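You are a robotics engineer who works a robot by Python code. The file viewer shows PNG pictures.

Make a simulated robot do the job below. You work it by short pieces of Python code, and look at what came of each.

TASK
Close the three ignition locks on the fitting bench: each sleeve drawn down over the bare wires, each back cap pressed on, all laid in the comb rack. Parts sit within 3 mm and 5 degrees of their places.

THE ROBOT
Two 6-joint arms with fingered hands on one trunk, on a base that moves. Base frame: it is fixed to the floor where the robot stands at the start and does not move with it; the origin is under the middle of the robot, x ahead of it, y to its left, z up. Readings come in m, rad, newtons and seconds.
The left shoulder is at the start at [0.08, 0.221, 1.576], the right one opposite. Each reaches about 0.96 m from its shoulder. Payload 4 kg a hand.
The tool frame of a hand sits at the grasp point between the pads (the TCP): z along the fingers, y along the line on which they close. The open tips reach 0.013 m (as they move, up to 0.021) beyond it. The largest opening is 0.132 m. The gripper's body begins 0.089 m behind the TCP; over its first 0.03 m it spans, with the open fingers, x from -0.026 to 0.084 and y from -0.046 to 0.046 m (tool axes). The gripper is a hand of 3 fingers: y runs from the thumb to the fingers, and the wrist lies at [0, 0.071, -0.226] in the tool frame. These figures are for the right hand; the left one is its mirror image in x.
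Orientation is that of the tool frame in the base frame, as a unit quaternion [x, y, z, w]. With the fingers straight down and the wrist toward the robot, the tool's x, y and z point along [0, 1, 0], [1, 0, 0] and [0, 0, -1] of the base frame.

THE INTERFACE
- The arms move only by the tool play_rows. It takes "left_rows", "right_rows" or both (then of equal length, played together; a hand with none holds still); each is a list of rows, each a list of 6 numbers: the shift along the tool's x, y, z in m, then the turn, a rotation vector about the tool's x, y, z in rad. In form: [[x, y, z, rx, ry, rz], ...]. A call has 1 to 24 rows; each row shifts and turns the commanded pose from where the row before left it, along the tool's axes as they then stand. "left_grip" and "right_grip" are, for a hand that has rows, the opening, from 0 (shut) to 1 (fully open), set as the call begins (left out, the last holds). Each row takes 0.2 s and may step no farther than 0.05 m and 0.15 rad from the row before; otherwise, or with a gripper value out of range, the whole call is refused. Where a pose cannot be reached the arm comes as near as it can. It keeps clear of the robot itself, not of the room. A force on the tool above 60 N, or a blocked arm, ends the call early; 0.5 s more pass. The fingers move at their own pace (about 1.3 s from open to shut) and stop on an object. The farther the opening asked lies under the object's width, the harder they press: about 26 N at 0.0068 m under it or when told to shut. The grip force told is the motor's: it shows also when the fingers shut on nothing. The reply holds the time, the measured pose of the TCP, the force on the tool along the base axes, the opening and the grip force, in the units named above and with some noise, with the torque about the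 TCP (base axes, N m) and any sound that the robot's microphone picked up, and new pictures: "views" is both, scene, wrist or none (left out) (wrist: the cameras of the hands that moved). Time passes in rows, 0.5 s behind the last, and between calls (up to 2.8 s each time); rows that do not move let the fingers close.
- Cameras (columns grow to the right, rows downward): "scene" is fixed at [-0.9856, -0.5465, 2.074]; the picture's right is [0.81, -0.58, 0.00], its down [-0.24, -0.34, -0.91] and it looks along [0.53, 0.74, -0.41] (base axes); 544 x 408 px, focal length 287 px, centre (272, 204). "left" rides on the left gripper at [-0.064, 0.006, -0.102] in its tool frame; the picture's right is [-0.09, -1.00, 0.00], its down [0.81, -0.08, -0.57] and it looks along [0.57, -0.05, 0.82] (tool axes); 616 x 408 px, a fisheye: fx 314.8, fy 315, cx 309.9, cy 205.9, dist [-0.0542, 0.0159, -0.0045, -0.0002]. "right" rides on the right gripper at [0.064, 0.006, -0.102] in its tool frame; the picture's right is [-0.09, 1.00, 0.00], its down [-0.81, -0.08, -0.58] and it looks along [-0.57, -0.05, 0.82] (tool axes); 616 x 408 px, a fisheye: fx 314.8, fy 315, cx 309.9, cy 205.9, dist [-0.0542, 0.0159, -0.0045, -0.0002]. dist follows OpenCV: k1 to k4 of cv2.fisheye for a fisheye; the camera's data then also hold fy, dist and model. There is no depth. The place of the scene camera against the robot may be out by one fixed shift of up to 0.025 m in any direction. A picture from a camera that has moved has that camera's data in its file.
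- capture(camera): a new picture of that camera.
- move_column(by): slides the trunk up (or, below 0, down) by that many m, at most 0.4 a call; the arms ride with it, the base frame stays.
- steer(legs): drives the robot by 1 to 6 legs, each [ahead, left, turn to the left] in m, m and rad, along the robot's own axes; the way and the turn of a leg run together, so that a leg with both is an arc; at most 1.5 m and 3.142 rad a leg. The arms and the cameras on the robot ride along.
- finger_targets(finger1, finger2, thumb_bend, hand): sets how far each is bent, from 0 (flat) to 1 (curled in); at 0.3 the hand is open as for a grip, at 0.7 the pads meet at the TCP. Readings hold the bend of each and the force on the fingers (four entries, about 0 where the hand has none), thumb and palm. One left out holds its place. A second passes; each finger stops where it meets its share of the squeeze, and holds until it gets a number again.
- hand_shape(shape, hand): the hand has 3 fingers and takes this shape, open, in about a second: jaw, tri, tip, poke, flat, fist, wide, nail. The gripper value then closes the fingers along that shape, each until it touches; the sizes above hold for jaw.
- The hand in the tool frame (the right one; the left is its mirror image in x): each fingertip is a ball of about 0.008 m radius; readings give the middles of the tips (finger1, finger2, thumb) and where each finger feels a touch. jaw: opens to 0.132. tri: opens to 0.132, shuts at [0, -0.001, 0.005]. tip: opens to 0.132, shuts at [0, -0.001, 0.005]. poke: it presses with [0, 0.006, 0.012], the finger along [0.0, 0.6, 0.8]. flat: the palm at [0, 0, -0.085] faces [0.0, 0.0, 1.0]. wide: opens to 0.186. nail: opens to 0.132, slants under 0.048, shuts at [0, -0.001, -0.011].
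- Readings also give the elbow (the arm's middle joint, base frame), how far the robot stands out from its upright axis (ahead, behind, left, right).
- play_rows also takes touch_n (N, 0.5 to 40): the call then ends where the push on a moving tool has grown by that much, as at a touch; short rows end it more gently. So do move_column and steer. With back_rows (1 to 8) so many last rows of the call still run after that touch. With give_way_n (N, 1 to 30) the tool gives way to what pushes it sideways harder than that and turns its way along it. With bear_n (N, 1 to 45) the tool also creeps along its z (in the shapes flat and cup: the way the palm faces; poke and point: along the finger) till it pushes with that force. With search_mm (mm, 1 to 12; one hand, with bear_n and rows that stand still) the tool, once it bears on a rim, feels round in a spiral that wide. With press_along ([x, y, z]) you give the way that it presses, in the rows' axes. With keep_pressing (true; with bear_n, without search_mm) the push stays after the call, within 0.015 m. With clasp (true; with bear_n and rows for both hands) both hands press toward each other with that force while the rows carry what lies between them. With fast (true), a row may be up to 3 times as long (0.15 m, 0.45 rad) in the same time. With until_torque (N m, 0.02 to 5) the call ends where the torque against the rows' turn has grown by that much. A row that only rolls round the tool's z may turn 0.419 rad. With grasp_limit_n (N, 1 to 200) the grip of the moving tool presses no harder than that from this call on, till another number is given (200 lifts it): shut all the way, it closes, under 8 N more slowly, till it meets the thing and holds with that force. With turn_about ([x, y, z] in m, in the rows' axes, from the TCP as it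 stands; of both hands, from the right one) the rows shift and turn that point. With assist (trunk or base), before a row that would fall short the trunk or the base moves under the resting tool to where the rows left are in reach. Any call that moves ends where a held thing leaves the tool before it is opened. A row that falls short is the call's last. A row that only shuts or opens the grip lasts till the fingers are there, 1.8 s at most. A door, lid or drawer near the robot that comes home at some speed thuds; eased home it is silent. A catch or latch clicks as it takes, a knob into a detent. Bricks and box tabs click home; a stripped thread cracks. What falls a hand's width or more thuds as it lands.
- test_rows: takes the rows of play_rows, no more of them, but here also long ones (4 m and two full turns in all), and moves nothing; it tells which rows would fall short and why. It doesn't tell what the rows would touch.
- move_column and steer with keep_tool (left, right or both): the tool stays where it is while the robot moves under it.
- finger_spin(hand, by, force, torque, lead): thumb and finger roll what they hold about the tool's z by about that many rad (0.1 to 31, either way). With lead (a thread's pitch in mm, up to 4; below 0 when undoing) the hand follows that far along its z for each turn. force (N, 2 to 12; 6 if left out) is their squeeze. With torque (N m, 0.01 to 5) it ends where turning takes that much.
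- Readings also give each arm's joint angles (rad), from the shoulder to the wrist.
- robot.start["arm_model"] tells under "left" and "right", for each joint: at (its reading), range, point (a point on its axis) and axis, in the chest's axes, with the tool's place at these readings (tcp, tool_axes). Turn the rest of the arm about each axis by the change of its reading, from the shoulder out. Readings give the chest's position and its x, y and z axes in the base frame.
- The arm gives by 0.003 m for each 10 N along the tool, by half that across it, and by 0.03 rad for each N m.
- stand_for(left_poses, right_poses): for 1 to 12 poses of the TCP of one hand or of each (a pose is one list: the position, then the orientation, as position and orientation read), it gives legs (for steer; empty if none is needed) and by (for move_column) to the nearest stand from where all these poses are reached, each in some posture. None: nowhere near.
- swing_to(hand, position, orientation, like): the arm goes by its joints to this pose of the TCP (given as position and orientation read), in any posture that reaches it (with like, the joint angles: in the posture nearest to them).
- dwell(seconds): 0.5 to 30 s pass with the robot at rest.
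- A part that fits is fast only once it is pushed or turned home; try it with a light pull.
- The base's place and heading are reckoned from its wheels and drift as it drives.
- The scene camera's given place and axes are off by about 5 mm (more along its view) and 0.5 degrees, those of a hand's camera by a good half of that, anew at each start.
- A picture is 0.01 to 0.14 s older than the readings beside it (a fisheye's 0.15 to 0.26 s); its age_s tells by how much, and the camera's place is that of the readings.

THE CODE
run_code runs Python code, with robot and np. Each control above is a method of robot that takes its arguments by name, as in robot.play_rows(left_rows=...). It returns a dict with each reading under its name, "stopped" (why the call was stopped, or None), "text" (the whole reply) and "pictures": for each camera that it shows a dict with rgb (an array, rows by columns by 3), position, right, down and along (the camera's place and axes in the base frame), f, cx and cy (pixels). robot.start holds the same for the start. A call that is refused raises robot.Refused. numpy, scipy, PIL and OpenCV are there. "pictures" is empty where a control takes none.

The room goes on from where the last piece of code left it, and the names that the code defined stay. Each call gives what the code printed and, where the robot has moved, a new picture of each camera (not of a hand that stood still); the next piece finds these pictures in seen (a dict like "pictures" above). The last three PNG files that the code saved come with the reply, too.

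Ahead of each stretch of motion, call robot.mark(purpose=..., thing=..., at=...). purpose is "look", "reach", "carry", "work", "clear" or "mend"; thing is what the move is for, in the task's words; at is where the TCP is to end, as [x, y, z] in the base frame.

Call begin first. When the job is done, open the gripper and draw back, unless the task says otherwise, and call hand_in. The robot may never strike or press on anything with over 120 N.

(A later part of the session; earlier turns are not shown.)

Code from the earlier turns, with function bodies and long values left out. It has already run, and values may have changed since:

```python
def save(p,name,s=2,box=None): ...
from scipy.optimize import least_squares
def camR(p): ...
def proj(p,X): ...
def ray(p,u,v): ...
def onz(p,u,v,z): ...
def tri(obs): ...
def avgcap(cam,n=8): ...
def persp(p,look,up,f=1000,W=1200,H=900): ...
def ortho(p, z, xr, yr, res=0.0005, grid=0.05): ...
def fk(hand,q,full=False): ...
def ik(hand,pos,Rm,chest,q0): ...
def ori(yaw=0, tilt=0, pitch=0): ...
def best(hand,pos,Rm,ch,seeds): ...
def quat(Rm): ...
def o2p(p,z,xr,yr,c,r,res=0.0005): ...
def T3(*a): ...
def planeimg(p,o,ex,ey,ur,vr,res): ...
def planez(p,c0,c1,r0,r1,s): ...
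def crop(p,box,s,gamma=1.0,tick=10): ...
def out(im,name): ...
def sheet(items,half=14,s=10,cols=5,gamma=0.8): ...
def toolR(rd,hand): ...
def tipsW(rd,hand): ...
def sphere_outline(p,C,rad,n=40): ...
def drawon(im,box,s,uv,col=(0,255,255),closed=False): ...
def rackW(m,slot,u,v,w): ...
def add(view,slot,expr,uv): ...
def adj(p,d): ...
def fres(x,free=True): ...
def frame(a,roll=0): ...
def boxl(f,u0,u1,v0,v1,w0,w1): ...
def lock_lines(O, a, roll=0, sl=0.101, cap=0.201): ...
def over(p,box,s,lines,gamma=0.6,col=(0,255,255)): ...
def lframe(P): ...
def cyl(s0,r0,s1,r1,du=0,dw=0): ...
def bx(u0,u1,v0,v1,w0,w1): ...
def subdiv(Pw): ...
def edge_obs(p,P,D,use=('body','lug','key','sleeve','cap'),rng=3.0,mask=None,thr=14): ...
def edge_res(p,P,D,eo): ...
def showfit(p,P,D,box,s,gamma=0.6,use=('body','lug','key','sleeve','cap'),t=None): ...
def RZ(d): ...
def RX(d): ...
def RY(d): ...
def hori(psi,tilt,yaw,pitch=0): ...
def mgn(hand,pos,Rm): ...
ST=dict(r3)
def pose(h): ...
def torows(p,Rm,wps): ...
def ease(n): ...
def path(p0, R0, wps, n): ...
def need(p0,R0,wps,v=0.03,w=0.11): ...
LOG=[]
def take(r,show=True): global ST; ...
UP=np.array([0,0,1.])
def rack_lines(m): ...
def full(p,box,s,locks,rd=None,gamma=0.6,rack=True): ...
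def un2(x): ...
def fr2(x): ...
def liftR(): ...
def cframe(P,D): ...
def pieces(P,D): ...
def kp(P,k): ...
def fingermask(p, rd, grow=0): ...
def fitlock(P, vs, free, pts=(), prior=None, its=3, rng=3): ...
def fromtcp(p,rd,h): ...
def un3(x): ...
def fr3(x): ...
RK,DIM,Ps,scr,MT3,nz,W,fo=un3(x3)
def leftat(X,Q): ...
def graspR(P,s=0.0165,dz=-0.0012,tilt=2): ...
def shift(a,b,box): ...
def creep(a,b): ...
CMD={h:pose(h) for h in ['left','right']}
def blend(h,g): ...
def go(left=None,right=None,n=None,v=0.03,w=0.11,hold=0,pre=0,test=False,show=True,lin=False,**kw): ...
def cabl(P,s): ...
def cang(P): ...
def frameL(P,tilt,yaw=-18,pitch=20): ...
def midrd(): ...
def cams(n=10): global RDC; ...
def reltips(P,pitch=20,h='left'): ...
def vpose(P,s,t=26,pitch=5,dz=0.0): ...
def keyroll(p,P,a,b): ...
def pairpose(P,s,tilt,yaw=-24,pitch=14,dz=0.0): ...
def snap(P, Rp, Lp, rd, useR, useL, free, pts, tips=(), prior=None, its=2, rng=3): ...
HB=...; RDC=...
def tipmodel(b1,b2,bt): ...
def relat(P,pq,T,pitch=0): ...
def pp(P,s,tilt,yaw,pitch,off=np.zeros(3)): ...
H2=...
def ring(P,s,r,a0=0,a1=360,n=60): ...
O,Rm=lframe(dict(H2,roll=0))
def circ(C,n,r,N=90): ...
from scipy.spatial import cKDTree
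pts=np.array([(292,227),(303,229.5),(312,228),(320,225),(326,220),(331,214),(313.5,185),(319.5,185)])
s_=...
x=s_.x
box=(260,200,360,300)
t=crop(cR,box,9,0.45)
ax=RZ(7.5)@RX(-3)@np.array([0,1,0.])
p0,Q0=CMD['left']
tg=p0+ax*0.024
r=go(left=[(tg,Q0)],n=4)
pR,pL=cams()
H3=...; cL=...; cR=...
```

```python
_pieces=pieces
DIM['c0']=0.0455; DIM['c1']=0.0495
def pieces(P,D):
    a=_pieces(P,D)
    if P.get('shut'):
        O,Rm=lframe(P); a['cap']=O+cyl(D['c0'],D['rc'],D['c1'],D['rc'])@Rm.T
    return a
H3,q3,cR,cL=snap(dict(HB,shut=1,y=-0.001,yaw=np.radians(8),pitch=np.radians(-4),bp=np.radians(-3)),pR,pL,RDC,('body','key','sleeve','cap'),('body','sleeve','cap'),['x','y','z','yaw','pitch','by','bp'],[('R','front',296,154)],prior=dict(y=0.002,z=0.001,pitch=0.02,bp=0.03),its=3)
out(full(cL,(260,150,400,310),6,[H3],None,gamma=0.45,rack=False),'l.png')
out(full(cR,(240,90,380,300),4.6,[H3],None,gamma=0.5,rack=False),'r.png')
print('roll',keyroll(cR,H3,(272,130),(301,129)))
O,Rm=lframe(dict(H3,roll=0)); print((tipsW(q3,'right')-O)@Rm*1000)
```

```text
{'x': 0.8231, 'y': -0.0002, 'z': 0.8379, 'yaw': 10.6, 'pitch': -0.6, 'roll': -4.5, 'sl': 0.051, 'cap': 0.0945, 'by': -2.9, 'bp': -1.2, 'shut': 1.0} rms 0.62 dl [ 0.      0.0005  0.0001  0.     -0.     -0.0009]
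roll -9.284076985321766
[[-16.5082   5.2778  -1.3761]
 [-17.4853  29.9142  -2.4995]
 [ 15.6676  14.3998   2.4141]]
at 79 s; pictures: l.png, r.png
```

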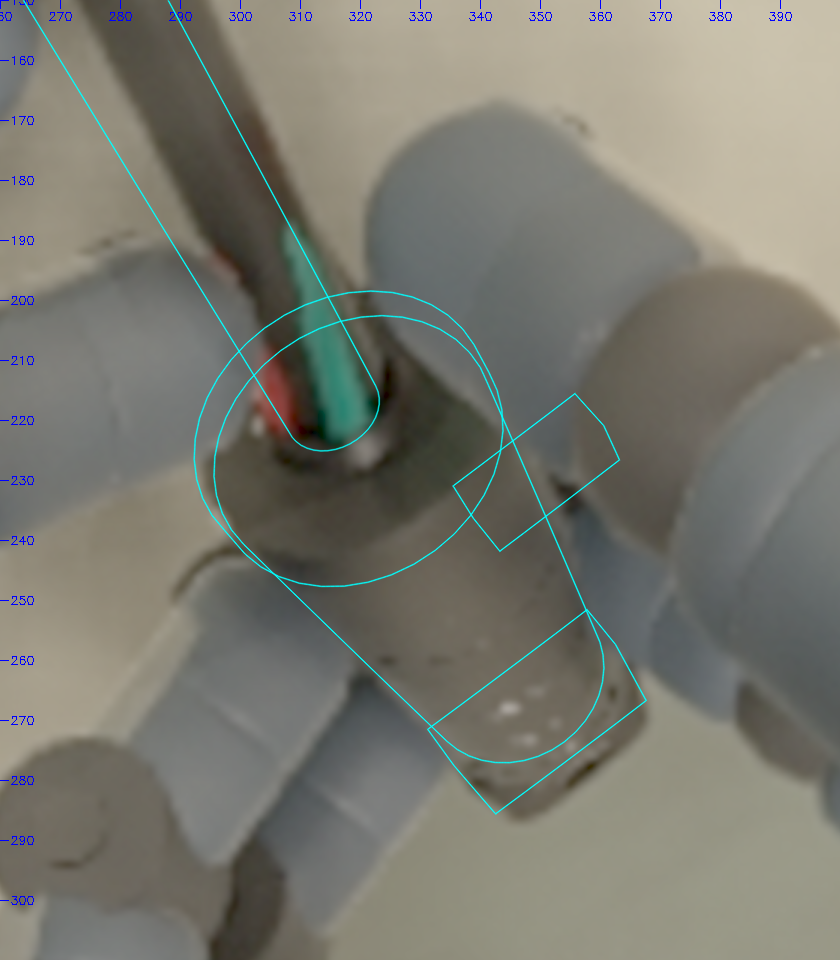

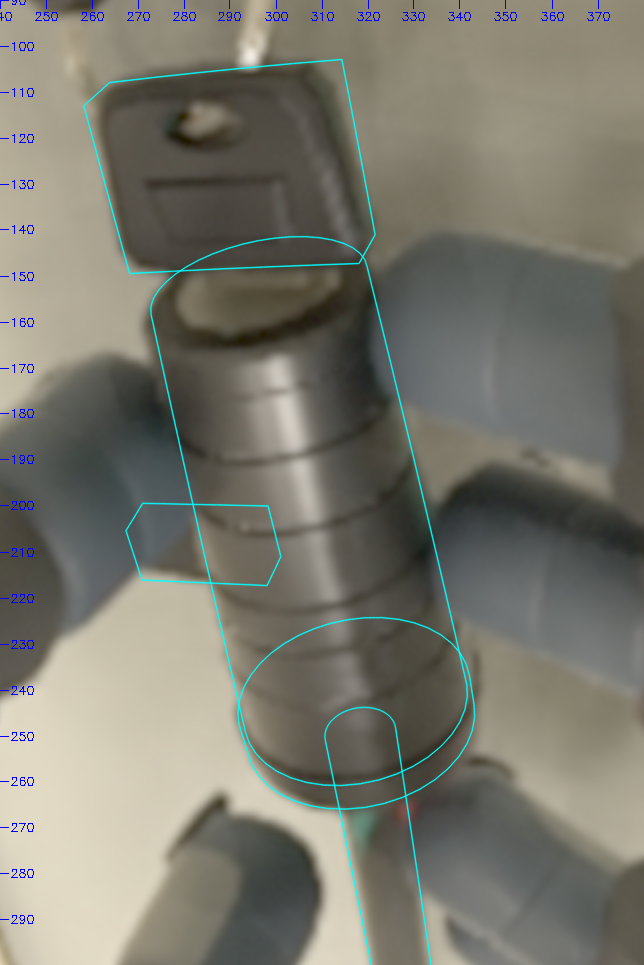

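```python
tw=tipsW(RDC,'right'); print(tw)
pr,Qr=CMD['right']
dz=tw[:,2].min()-(0.802+0.008+0.001)
WP=dict(x=0.822,y=0.0,z=0.84,yaw=np.radians(7),pitch=0.,roll=0.,by=0.,bp=np.radians(-5),sl=0.101,cap=0.201)
vp=vpose(WP,0.14); PARK=(vp[0]+[-0.005,0.02,0.125],vp[1])
print(dz,PARK[0],mgn('left',*PARK),mgn('left',*vp))
pl,Ql=CMD['left']
robot.mark(purpose='carry',thing='first ignition lock (set down to grip it for the comb rack)',at=(pr-UP*dz).tolist())
r=go(left=[(pl+ax*0.012+UP*0.03,Ql),PARK],right=[(pr-UP*dz,Qr)],n=9,left_grip=0.28)
pR,pL=cams()
save(pR,'r.png',2); save(pL,'l.png',2)
```

```text
[[0.8059 0.002  0.8365]
 [0.8005 0.026  0.8351]
 [0.8359 0.0169 0.8401]]
0.02407784056175799 [0.7994 0.1608 0.9605] 0.33481908228398183 0.3177847627159891
t 81.4 stopped: None ["left joints allow a turn about the tool's z of: [0.175, -1.396]", "right joints allow a turn about the tool's z of: [2.094, 0.0]"]
  left [0.8001, 0.1599, 0.96] F [-0.1, -0.2, 1.1] T [-0.01, 0.01, -0.02] gap 0.0368 grip 0.1 ff [0.1, 0.0, 0.0, 0.0, 0.0, 0.1] bend [0.59, 0.59, 0.59]
  right [0.8162, 0.0134, 0.8192] F [0.4, -0.4, -0.6] T [0.06, -0.02, -0.02] gap 0.0181 grip 11.1 ff [5.1, 5.5, 0.0, 0.1, 11.2, 0.0] bend [0.68, 0.66, 0.67]
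  err left [ 0.7 -0.9 -0.5] [-0.06 -0.03  0.01]
  err right [-1.1 -2.4  0.8] [-0.22  0.23 -0.02]
at 81 s; pictures: scene, right, left, r.png, l.png
```

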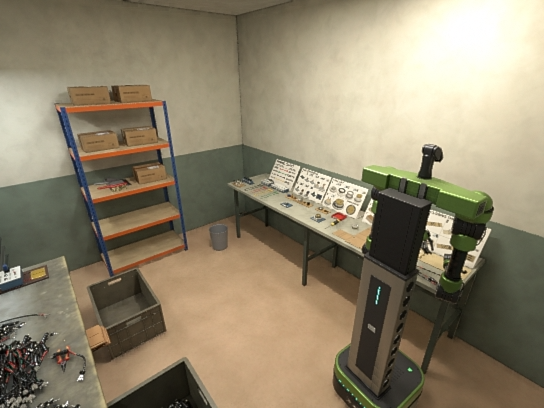

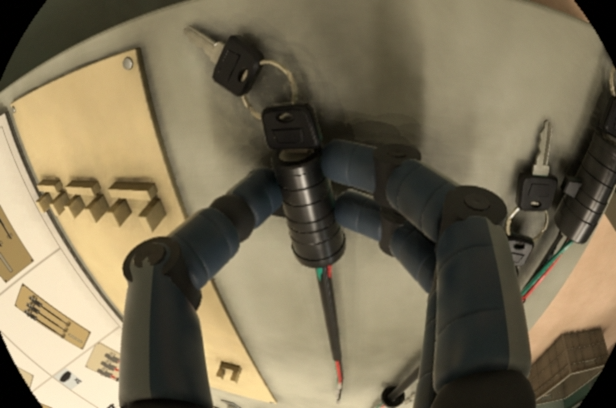

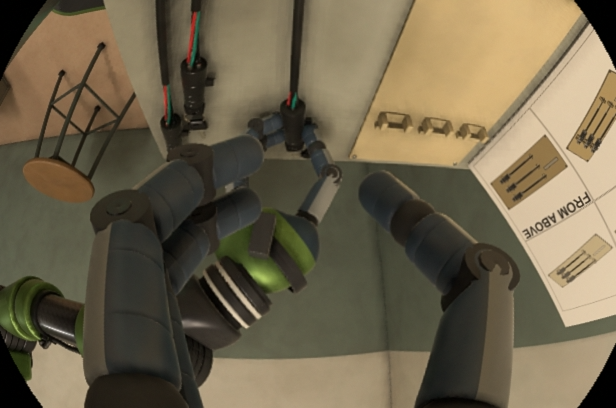

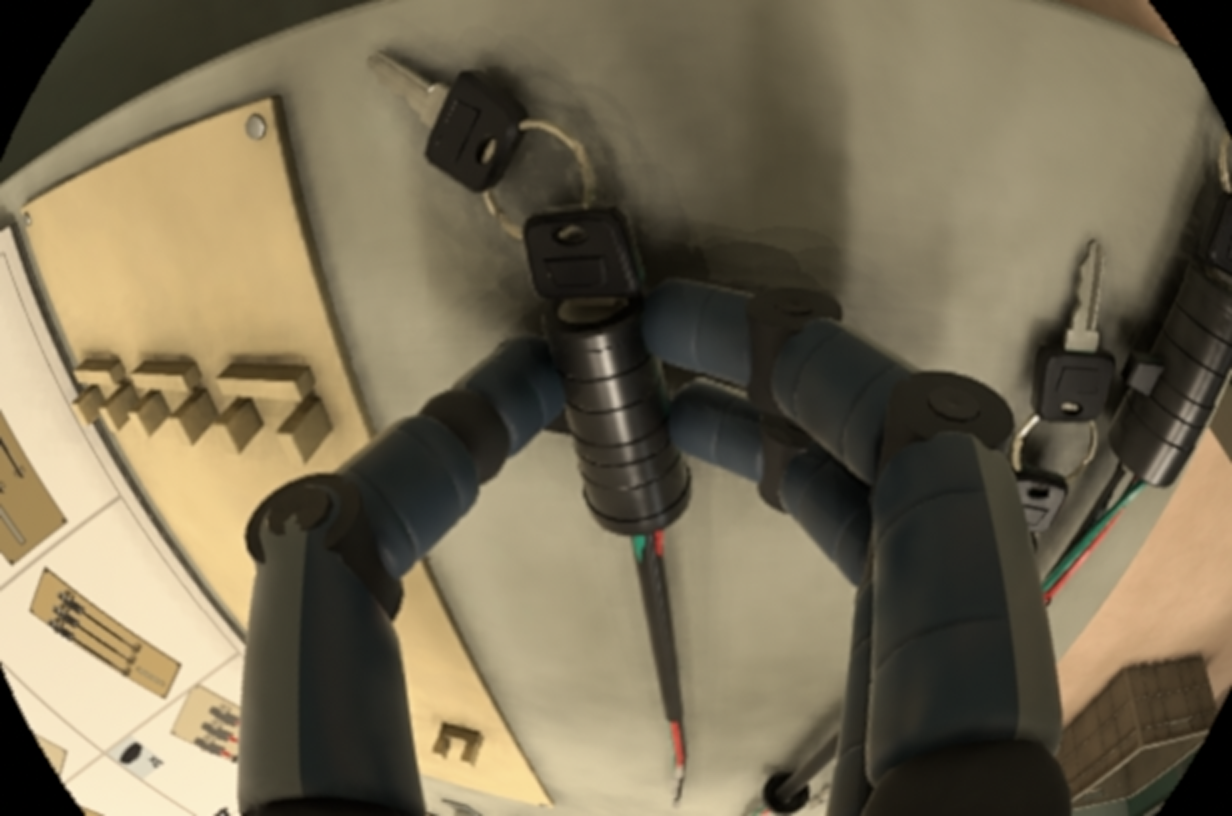

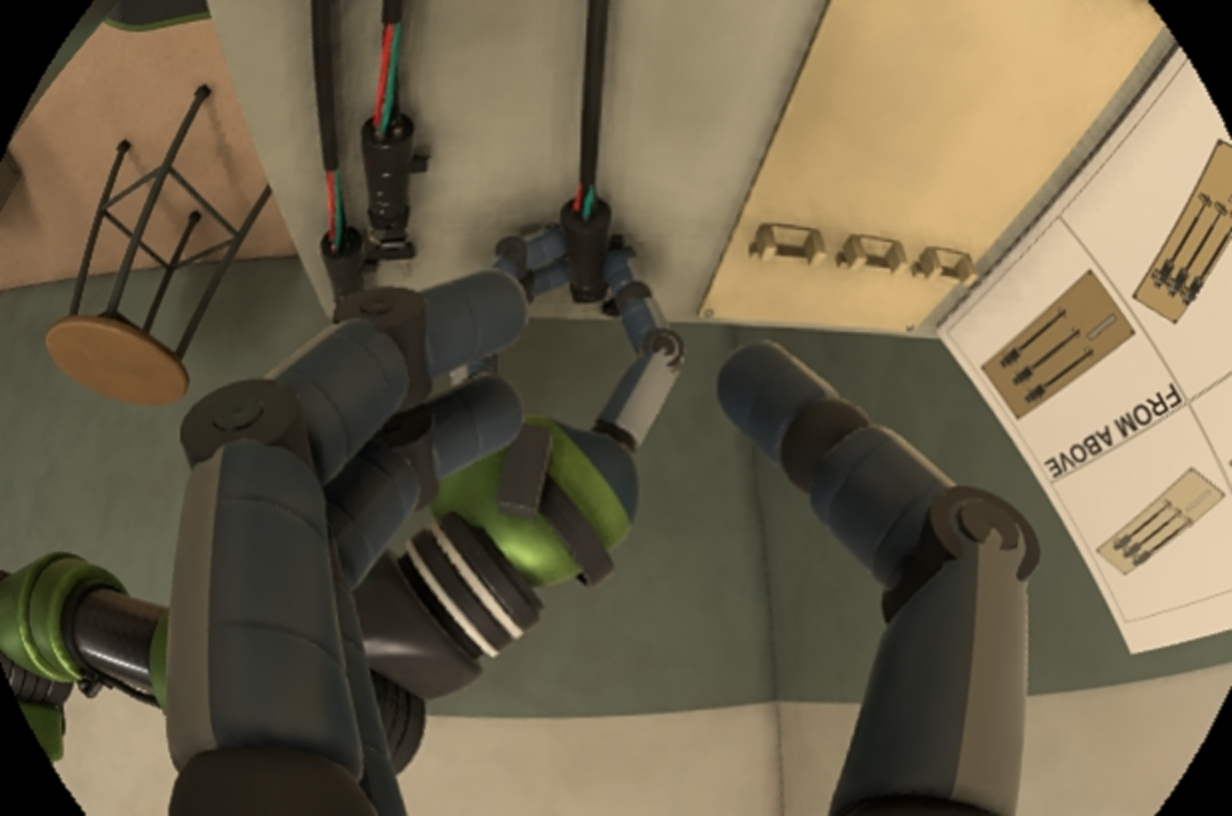

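```python
blend('right',0.6); RDC=midrd(); pR=fromtcp(pR,RDC,'right'); pL=fromtcp(pL,RDC,'left')
P=dict(H3,x=0.8215,y=-0.0015,z=0.8175,yaw=np.radians(9),pitch=np.radians(-3),by=0.,bp=0.,roll=np.radians(-8))
H4,q4,cR,cL=snap(P,pR,pL,RDC,('body','key','sleeve','cap'),('body','sleeve','cap'),['x','y','z','yaw','pitch','by','bp'],[('R','sb',337,360)],prior=dict(y=0.003,z=0.003,pitch=0.04),its=3)
out(full(cL,(240,0,360,170),5.5,[H4],q4,gamma=0.45,rack=False),'l.png')
out(full(cR,(220,90,400,400),3.2,[H4],q4,gamma=0.5,rack=False),'r.png')
O,Rm=lframe(dict(H4,roll=0)); print((tipsW(q4,'right')-O)@Rm*1000)
```

```text
{'x': 0.8205, 'y': -0.0045, 'z': 0.8201, 'yaw': 9.4, 'pitch': -3.1, 'roll': -8.0, 'sl': 0.051, 'cap': 0.0945, 'by': -1.6, 'bp': 1.5, 'shut': 1.0} rms 0.36 dl [-0.0003 -0.0025  0.0016 -0.003   0.0002 -0.0009]
[[-13.9347   8.58    -6.5615]
 [-15.4446  33.2151  -6.6137]
 [ 18.0401  18.2222  -2.3781]]
at 81 s; pictures: l.png, r.png
```

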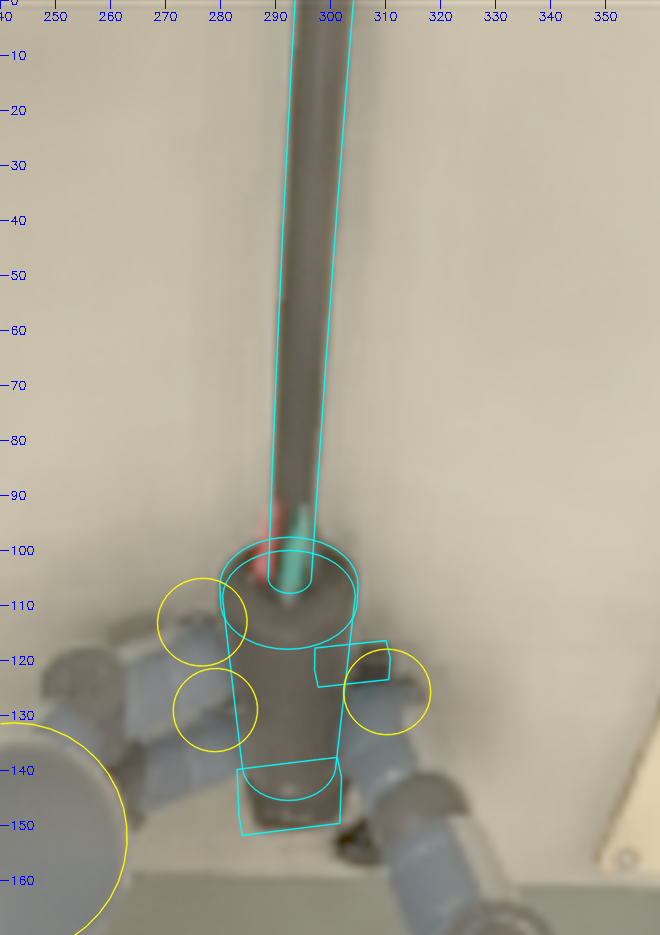

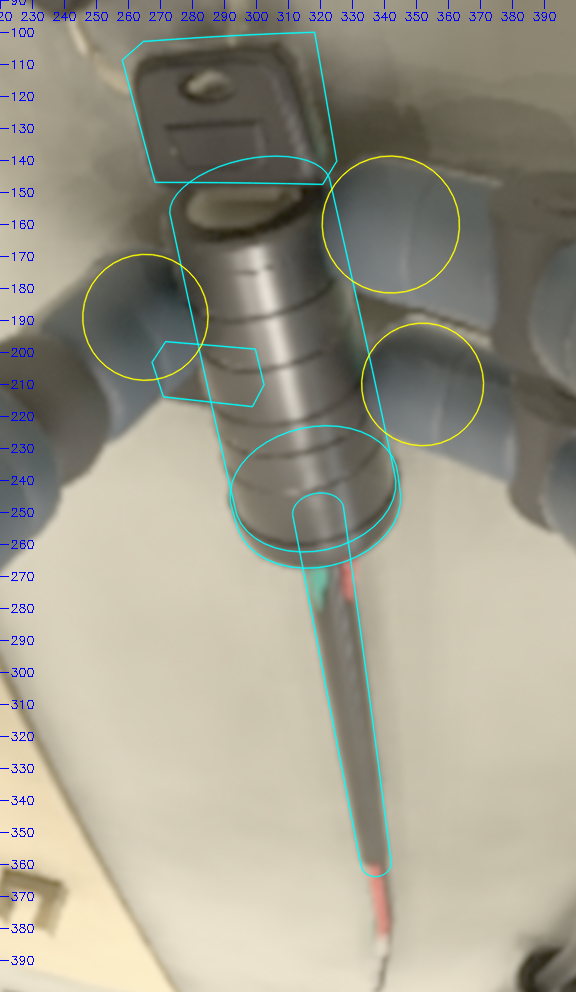

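```python
def bodygrip(P,s,dyaw=0.,pitch=-1.5,tilt=0.,dz=0.):
    # TCP pose that puts the middle between thumb and fingers on the lock's axis at s
    O,Rm=lframe(P); Q=hori(np.degrees(P['yaw'])+dyaw,tilt,0,pitch)
    return O+Rm[:,1]*s+UP*dz-Q@np.array([0,-0.0005,0.0050]),Q
A1=dict(H4,x=0.8225,y=-0.001,z=0.8134,yaw=np.radians(8.5),pitch=0.,by=0.,bp=0.)
g0=bodygrip(A1,0.0155,-2,0,0.5,0.002); g1=bodygrip(A1,0.0371,3,-3,0,0.0003)
print(CMD['right'][0],g0[0],g1[0],mgn('right',*g1))
robot.mark(purpose='reach',thing='first ignition lock (capped end, for the comb rack)',at=g1[0].tolist())
r=go(right=[g0],n=3,right_grip=0.2)
r=go(right=[g1],n=5,pre=1,right_grip=0.35)
pR,pL=cams()
A2,q,cR,cL=snap(A1,pR,pL,RDC,('body','key','sleeve','cap'),('body','sleeve','cap'),['x','y','yaw','by','bp'],[],its=3,rng=4)
out(full(cL,(240,0,360,170),5.5,[A2],q,gamma=0.45,rack=False),'l.png')
out(full(cR,(180,20,440,400),2.6,[A2],q,gamma=0.5,rack=False),'r.png')
O,Rm=lframe(dict(A2,roll=0)); print((tipsW(q,'right')-O)@Rm*1000)
```

```text
[0.8166 0.0142 0.8189] [0.8197 0.0142 0.8204] [0.8168 0.0356 0.8187] 0.07351755810112426
t 82.5 stopped: None ["right joints allow a turn about the tool's z of: [1.745, 0.0]"]
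  left [0.7999, 0.16, 0.96] F [0.3, 0.3, 0.3] T [-0.01, -0.02, 0.02] gap 0.0368 grip 0.0 ff [0.0, 0.0, 0.1, 0.0, 0.0, 0.0] bend [0.59, 0.59, 0.59]
  right [0.82, 0.0135, 0.8196] F [-0.3, -0.3, 0.1] T [-0.01, 0.0, 0.0] gap 0.027 grip 0.0 ff [0.0, 0.0, 0.0, 0.0, 0.0, 0.0] bend [0.63, 0.62, 0.62]
  err right [ 0.3 -0.7 -0.8] [ 0.3   0.15 -0.01]
t 84.6 stopped: None ["right joints allow a turn about the tool's z of: [1.745, 0.0]"]
  left [0.8002, 0.1601, 0.9599] F [-0.8, 0.2, 0.4] T [-0.02, -0.01, 0.0] gap 0.0368 grip 0.0 ff [0.1, 0.0, 0.0, 0.0, 0.0, 0.1] bend [0.59, 0.59, 0.59]
  right [0.8177, 0.0354, 0.8192] F [-0.2, 0.3, -0.4] T [0.02, 0.01, 0.0] gap 0.045 grip 0.0 ff [0.1, 0.1, 0.1, 0.1, 0.0, 0.0] bend [0.56, 0.56, 0.56]
  err right [ 0.9 -0.2  0.5] [-0.2   0.07 -0.05]
{'x': 0.8255, 'y': 0.0017, 'z': 0.8134, 'yaw': 9.2, 'pitch': 0.0, 'roll': -8.0, 'sl': 0.051, 'cap': 0.0945, 'by': -1.4, 'bp': -1.6, 'shut': 1.0} rms 0.30 dl [ 0.0006  0.0006 -0.0005  0.0011 -0.0006  0.0016]
[[-33.0624  21.5787   2.3871]
 [-34.3985  45.4446   2.3585]
 [ 29.2293  34.826   -0.0069]]
at 85 s; pictures: scene, right, l.png, r.png
```

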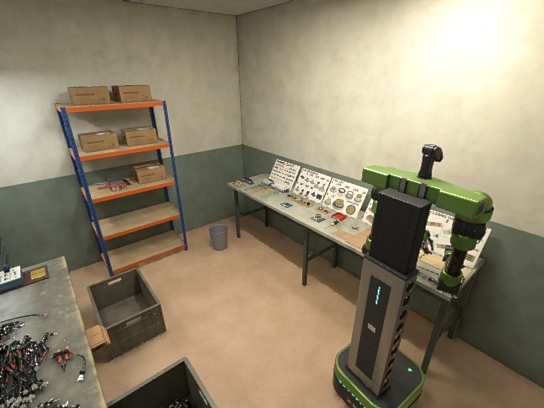

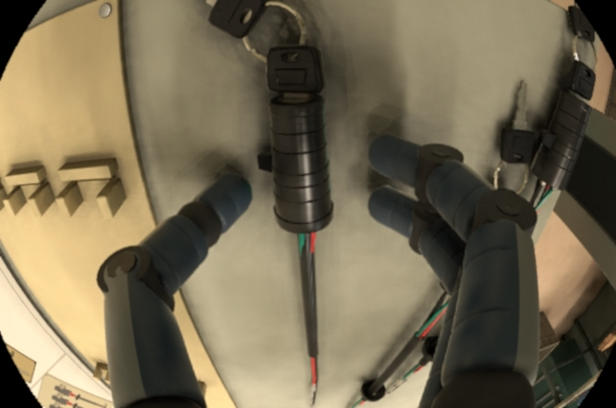

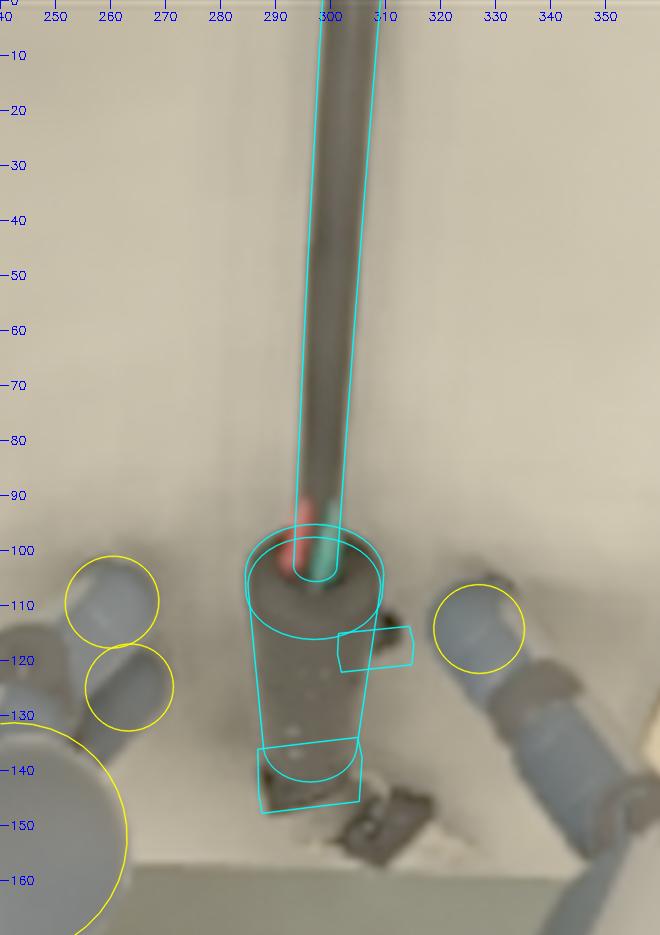

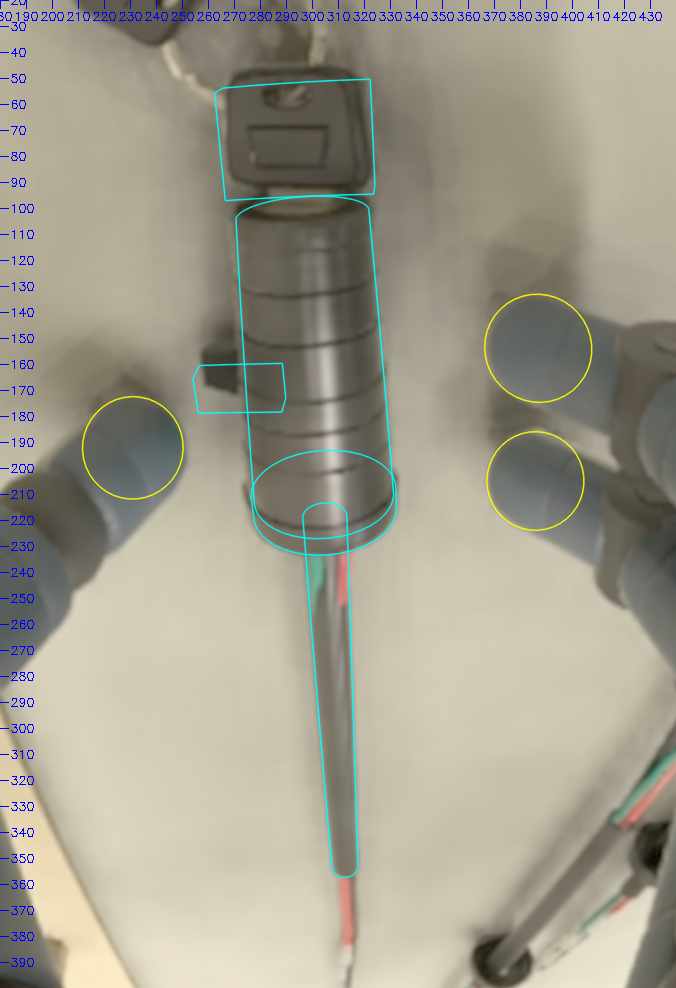

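```python
out(crop(cR,(230,20,370,250),4.4,0.45),'r.png')
for ro in (-16,-22,-28):
    A3=fitlock(dict(A2,roll=np.radians(ro)),[(cR,('body','key','lug','cap','sleeve'),fingermask(cR,q)),(cL,('body','cap','lug','sleeve'),fingermask(cL,q))],['x','y','yaw','roll','by','bp'])
print(keyroll(cR,A3,(275.5,69),(306,68.5)),keyroll(cR,A3,(270,91),(319,91)))
out(full(cR,(230,20,370,250),4.4,[A3],None,gamma=0.45,rack=False),'r2.png')
```

```text
{'x': 0.825, 'y': 0.0017, 'z': 0.8134, 'yaw': 8.4, 'pitch': 0.0, 'roll': -24.0, 'sl': 0.051, 'cap': 0.0945, 'by': -0.8, 'bp': -1.6, 'shut': 1.0} rms 0.47 [223, 107]
{'x': 0.8251, 'y': 0.0017, 'z': 0.8134, 'yaw': 8.4, 'pitch': 0.0, 'roll': -24.5, 'sl': 0.051, 'cap': 0.0945, 'by': -0.8, 'bp': -1.6, 'shut': 1.0} rms 0.49 [226, 107]
{'x': 0.8252, 'y': 0.0015, 'z': 0.8134, 'yaw': 8.4, 'pitch': 0.0, 'roll': -27.0, 'sl': 0.051, 'cap': 0.0945, 'by': -0.9, 'bp': -1.5, 'shut': 1.0} rms 0.54 [233, 105]
-17.97808547476364 -15.965403554820137
at 85 s; pictures: r.png, r2.png
```

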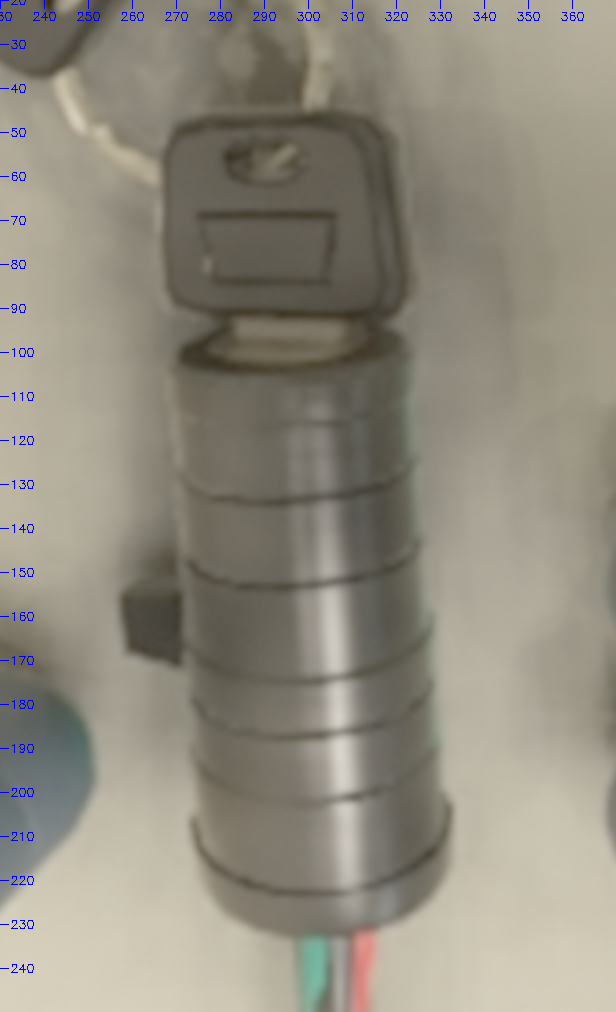

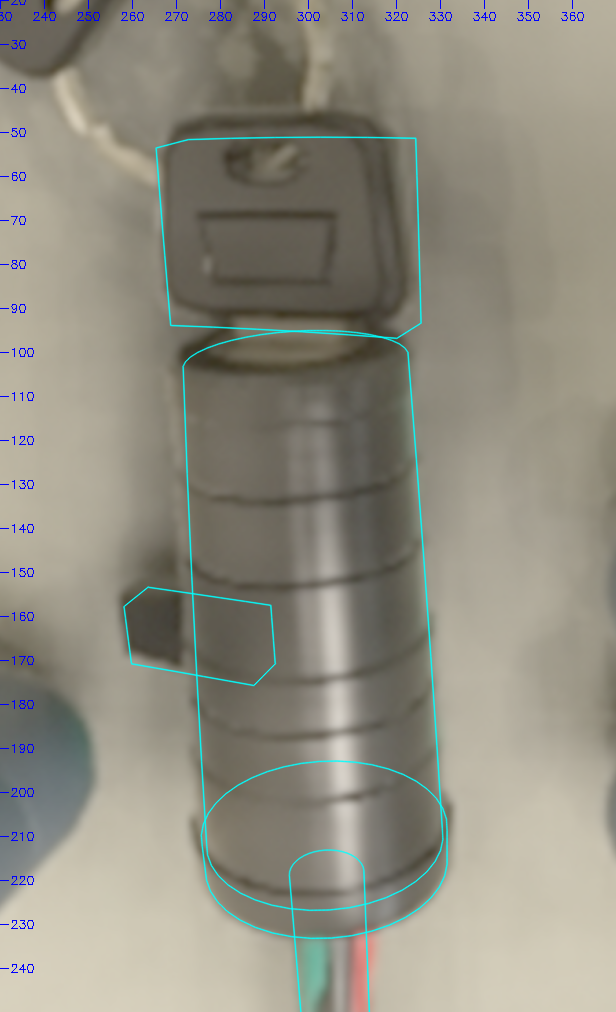

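```python
A3=dict(A3,roll=np.radians(-25),z=0.8138)
def slotP(k,v=0.0,w=0.0115,pitch=0.):
    X=rackW(RK,k,0,v,w); return dict(x=X[0],y=X[1],z=X[2],yaw=RK['yaw'],pitch=np.radians(pitch),roll=0.,by=0.,bp=0.,sl=0.05,cap=0.045,shut=1)
for dyaw in (0,3):
  for tilt in (-3,0,3):
    print(dyaw,tilt,[round(mgn('right',*bodygrip(A3,0.037,dyaw,p,tilt)),3) for p in (-3,-8,-11,-13)],[round(mgn('right',*bodygrip(slotP(k),0.037,dyaw,13,tilt)),3) for k in (0,1,2)],[round(mgn('right',*bodygrip(slotP(2,0,0.07,10),0.037,dyaw,13,tilt+10)),3)])
print(ST['right_joint angles'],[j['range'] for j in robot.start['arm_model']['right']['joints']] if 'joints' in robot.start['arm_model']['right'] else robot.start['arm_model']['right'])
```

```text
0 -3 [np.float64(0.165), np.float64(0.134), np.float64(0.118), np.float64(0.109)] [np.float64(0.439), np.float64(0.426), np.float64(0.449)] [np.float64(0.193)]
0 0 [np.float64(0.145), np.float64(0.12), np.float64(0.108), np.float64(0.1)] [np.float64(0.403), np.float64(0.383), np.float64(0.395)] [np.float64(0.154)]
0 3 [np.float64(0.124), np.float64(0.106), np.float64(0.097), np.float64(0.092)] [np.float64(0.362), np.float64(0.336), np.float64(0.336)] [np.float64(0.112)]
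3 -3 [np.float64(0.1), np.float64(0.073), np.float64(0.06), np.float64(0.052)] [np.float64(0.354), np.float64(0.335), np.float64(0.348)] [np.float64(0.1)]
3 0 [np.float64(0.078), np.float64(0.059), np.float64(0.049), np.float64(0.043)] [np.float64(0.312), np.float64(0.286), np.float64(0.287)] [np.float64(0.058)]
3 3 [np.float64(0.056), np.float64(0.043), np.float64(0.037), np.float64(0.034)] [np.float64(0.266), np.float64(0.234), np.float64(0.222)] [np.float64(0.014)]
[-0.394, 0.023, 0.0, 1.677, -0.136, -1.066, -2.922] {'at': [-0.12741, 0.83723, 0.0, 0.49812, 0.09058, -2.02563, 0.13806], 'range': [[-1.8675, 1.8675], [-1.15192, 2.16421], [0.0, 0.0], [0.03491, 2.56563], [-2.86234, 2.86234], [-2.00713, 2.00713], [-3.00197, 3.00197]], 'point': [[0.0736, -0.2212, 0.104], [0.074, -0.2212, 0.0004], [0.1572, -0.2106, -0.0746], [0.3764, -0.1825, -0.2213], [0.4734, -0.1701, -0.2834], [0.6979, -0.1413, -0.3368], [0.6532, -0.1413, -0.3907]], 'axis': [[0.0038, 0.0002, -1.0], [0.1271, -0.9919, 0.0003], [0.0, 0.0, 0.0], [0.1271, -0.9919, 0.0003], [0.9654, 0.1237, -0.2295], [0.106, -0.9905, -0.0879], [-0.6381, 0.0, -0.7699]], 'slides': [False, False, False, False, False, False, False], 'tcp': [0.6286, -0.1413, -0.5628], 'tool_axes': [[-0.0001, 1.0, 0.0001], [1.0, 0.0001, 0.0061], [0.0061, 0.0001, -1.0]]}
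at 85 s; pictures: none, as the robot has not moved
```

```python
A3=dict(A3,x=A3['x']+0.0003)
g=bodygrip(A3,0.0369,3,-12,-0.5,0.0010)
robot.mark(purpose='reach',thing='first ignition lock (capped end, for the comb rack)',at=g[0].tolist())
r=go(right=[g],n=3,right_grip=0.24)
pR,pL=cams()
A4,q,cR,cL=snap(A3,pR,pL,RDC,('body','key','sleeve','cap'),('body','sleeve','cap'),['x','y','yaw','by','bp'],[],its=3,rng=3)
out(full(cR,(200,20,420,280),3.8,[A4],q,gamma=0.5,rack=False),'r.png')
O,Rm=lframe(dict(A4,roll=0)); print((tipsW(q,'right')-O)@Rm*1000)
```

```text
t 86.4 stopped: None ["right joints allow a turn about the tool's z of: [1.745, 0.0]"]
  left [0.7998, 0.1602, 0.9601] F [-1.2, -0.8, -0.5] T [-0.02, -0.03, 0.0] gap 0.0368 grip 0.0 ff [0.0, 0.1, 0.1, 0.1, 0.0, 0.0] bend [0.59, 0.59, 0.59]
  right [0.8213, 0.0381, 0.8199] F [-1.3, 0.7, 2.8] T [0.06, 0.0, 0.03] gap 0.0324 grip 0.0 ff [0.1, 0.0, 0.0, 0.0, 3.2, 0.0] bend [0.61, 0.61, 0.6]
  err right [ 0.7 -0.1  0.1] [-0.1  -0.05 -0.07]
{'x': 0.8256, 'y': -0.0008, 'z': 0.8138, 'yaw': 8.9, 'pitch': 0.0, 'roll': -25.0, 'sl': 0.051, 'cap': 0.0945, 'by': -1.9, 'bp': -1.5, 'shut': 1.0} rms 0.31 dl [ 0.0012 -0.0003  0.0005 -0.0008 -0.0012 -0.0007]
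[[-21.5619  25.9986   5.6349]
 [-23.0597  49.758    5.803 ]
 [ 24.5089  41.0073  -2.7638]]
at 86 s; pictures: scene, right, r.png
```

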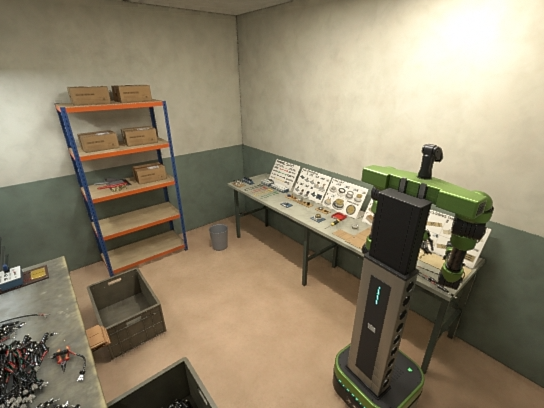

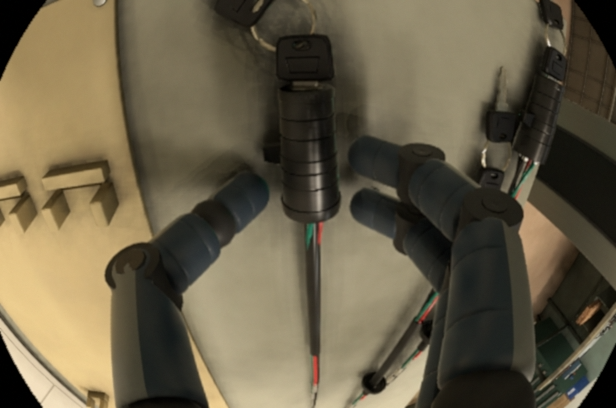

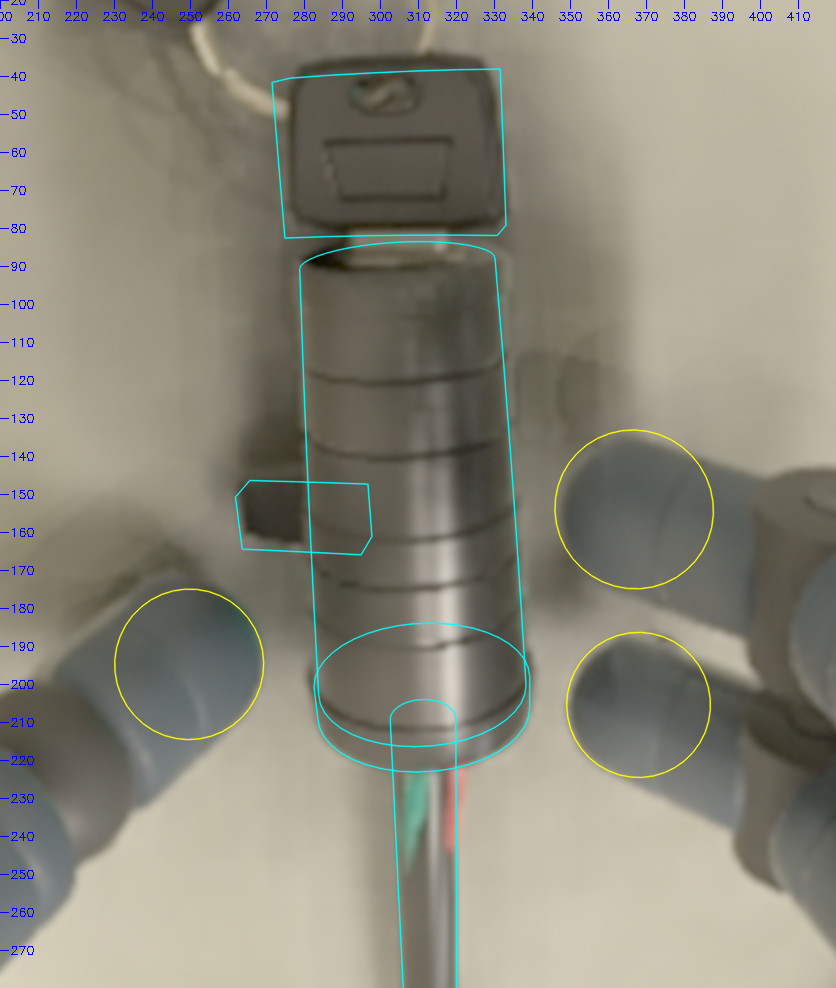

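```python
p0,Q0=CMD['right']; O,Rm=lframe(dict(A4,roll=0))
tg=p0-Rm[:,1]*0.0024+UP*0.0004
r=go(right=[(tg,Q0)],n=2,grasp_limit_n=14)
r=take(robot.finger_targets(finger1=0.75,finger2=0.75,thumb_bend=0.75,hand='right'))
print(r['right_touch'],r['right_fingertips'])
pR,pL=cams()
A5,q,cR,cL=snap(A4,pR,pL,RDC,('body','key','sleeve','cap'),('body','sleeve','cap'),['x','y','yaw','by','bp'],[],its=3,rng=3)
out(full(cR,(200,20,420,280),3.8,[A5],q,gamma=0.5,rack=False),'r.png')
O,Rm=lframe(dict(A5,roll=0)); print((tipsW(q,'right')-O)@Rm*1000)
```

```text
t 87.0 stopped: None ["right joints allow a turn about the tool's z of: [1.745, 0.0]"]
  left [0.8001, 0.1603, 0.9599] F [-0.2, 0.2, 0.2] T [0.02, 0.01, 0.03] gap 0.0368 grip 0.1 ff [0.0, 0.0, 0.0, 0.0, 0.1, 0.1] bend [0.59, 0.59, 0.59]
  right [0.822, 0.0379, 0.8194] F [-0.1, -0.1, 3.1] T [0.04, -0.03, 0.02] gap 0.0311 grip 0.1 ff [0.0, 0.0, 0.0, 0.1, 3.0, 0.0] bend [0.61, 0.61, 0.6]
  err right [ 1.1  2.1 -0.8] [ 0.   -0.12  0.01]
t 88.2 stopped: None []
  left [0.7999, 0.1603, 0.96] F [0.5, -0.5, 0.3] T [0.01, 0.0, 0.02] gap 0.0368 grip 0.1 ff [0.0, 0.0, 0.0, 0.0, 0.1, 0.1] bend [0.59, 0.59, 0.59]
  right [0.8221, 0.0366, 0.8207] F [-2.6, 1.7, 5.3] T [0.04, -0.09, 0.03] gap 0.0212 grip 10.5 ff [4.7, 3.6, 0.0, 0.1, 12.5, 0.0] bend [0.68, 0.68, 0.64]
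[[0.0124, 0.008, 0.0032], [-0.0112, 0.0068, 0.0025], [-0.0012, -0.0198, 0.0099]] [[0.0125, 0.0123, 0.0027], [-0.0118, 0.0128, 0.0028], [0.0003, -0.0221, 0.006]]
{'x': 0.8308, 'y': -0.0004, 'z': 0.8138, 'yaw': 9.0, 'pitch': 0.0, 'roll': -25.0, 'sl': 0.051, 'cap': 0.0945, 'by': 10.6, 'bp': 2.5, 'shut': 1.0} rms 0.29 dl [ 0.     -0.0003  0.0004 -0.0009 -0.0001 -0.0001]
[[-15.4281  24.579    6.6373]
 [-17.0242  48.8311   6.4474]
 [ 16.981   38.1588  -3.7707]]
at 88 s; pictures: scene, right, r.png
```

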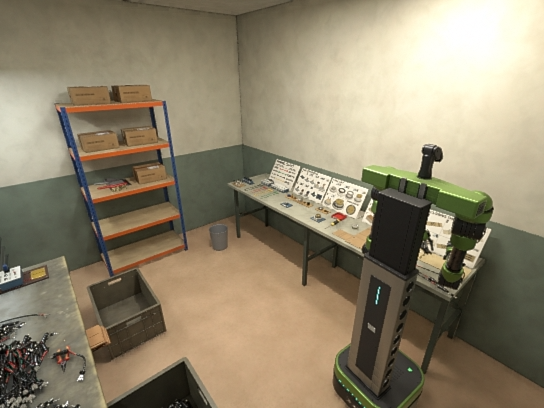

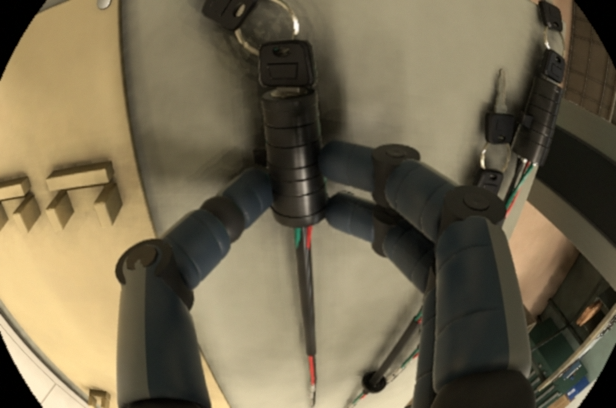

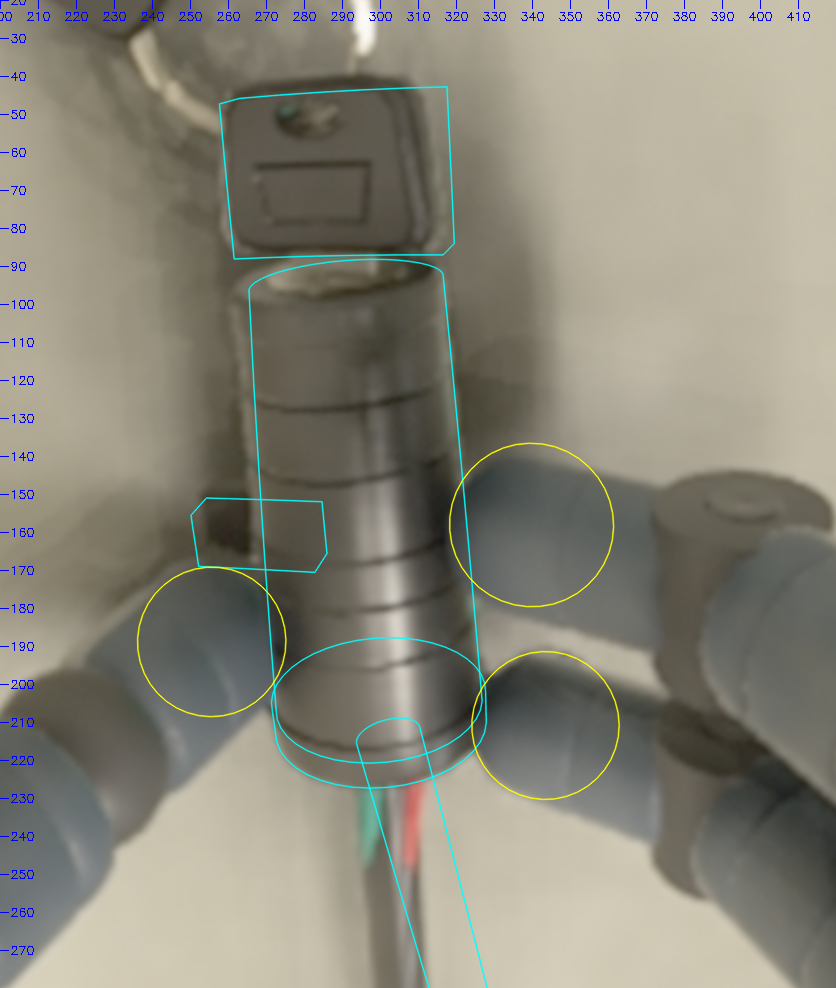

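```python
out(crop(cR,(235,25,345,185),6.2,0.4),'r.png')
out(crop(cL,(270,85,345,175),10,0.4),'l.png')
print([ (i,l['clock']) for i,l in enumerate(LOG)][-6:])
c3=fromtcp(pR,LOG[-4],'right'); c4=fromtcp(pR,LOG[-3],'right')
obs=[(c3,A3,[(275.5,69),(306,68.5),(279,84),(304,83.5)]),(c4,A4,[(285.5,57.5),(319.5,56.5),(290,72.5),(317,72)]),(cR,A5,[(267,63.5),(297.5,62.5),(271,78),(296.5,78)])]
def f(x):
    res=[]
    for i,(c,P,uv) in enumerate(obs):
        O,Rm=lframe(dict(P,roll=x[0] if i<2 else x[1]))
        X=O+np.array([[x[2],x[4],.0025],[-x[2],x[4],.0025],[x[3],x[5],.0025],[-x[3],x[5],.0025]])@Rm.T
        d=proj(c,X)-np.array(uv); m=d.mean(0); res+=list((d-m).ravel())+list(m*0.1)
    return np.array(res)
s_=least_squares(f,[-0.4,-0.7,0.0055,0.0045,-0.012,-0.006],x_scale=[.1,.1,1e-3,1e-3,1e-3,1e-3]); print(np.degrees(s_.x[:2]),s_.x[2:]*1000,np.std(s_.fun))
```

```text
[(33, 81.4), (34, 82.5), (35, 84.6), (36, 86.4), (37, 87.0), (38, 88.2)]
[-23.2803 -32.0982] [  5.627    4.6421 -12.3727  -6.9756] 0.27789993272903524
at 88 s; pictures: r.png, l.png
```

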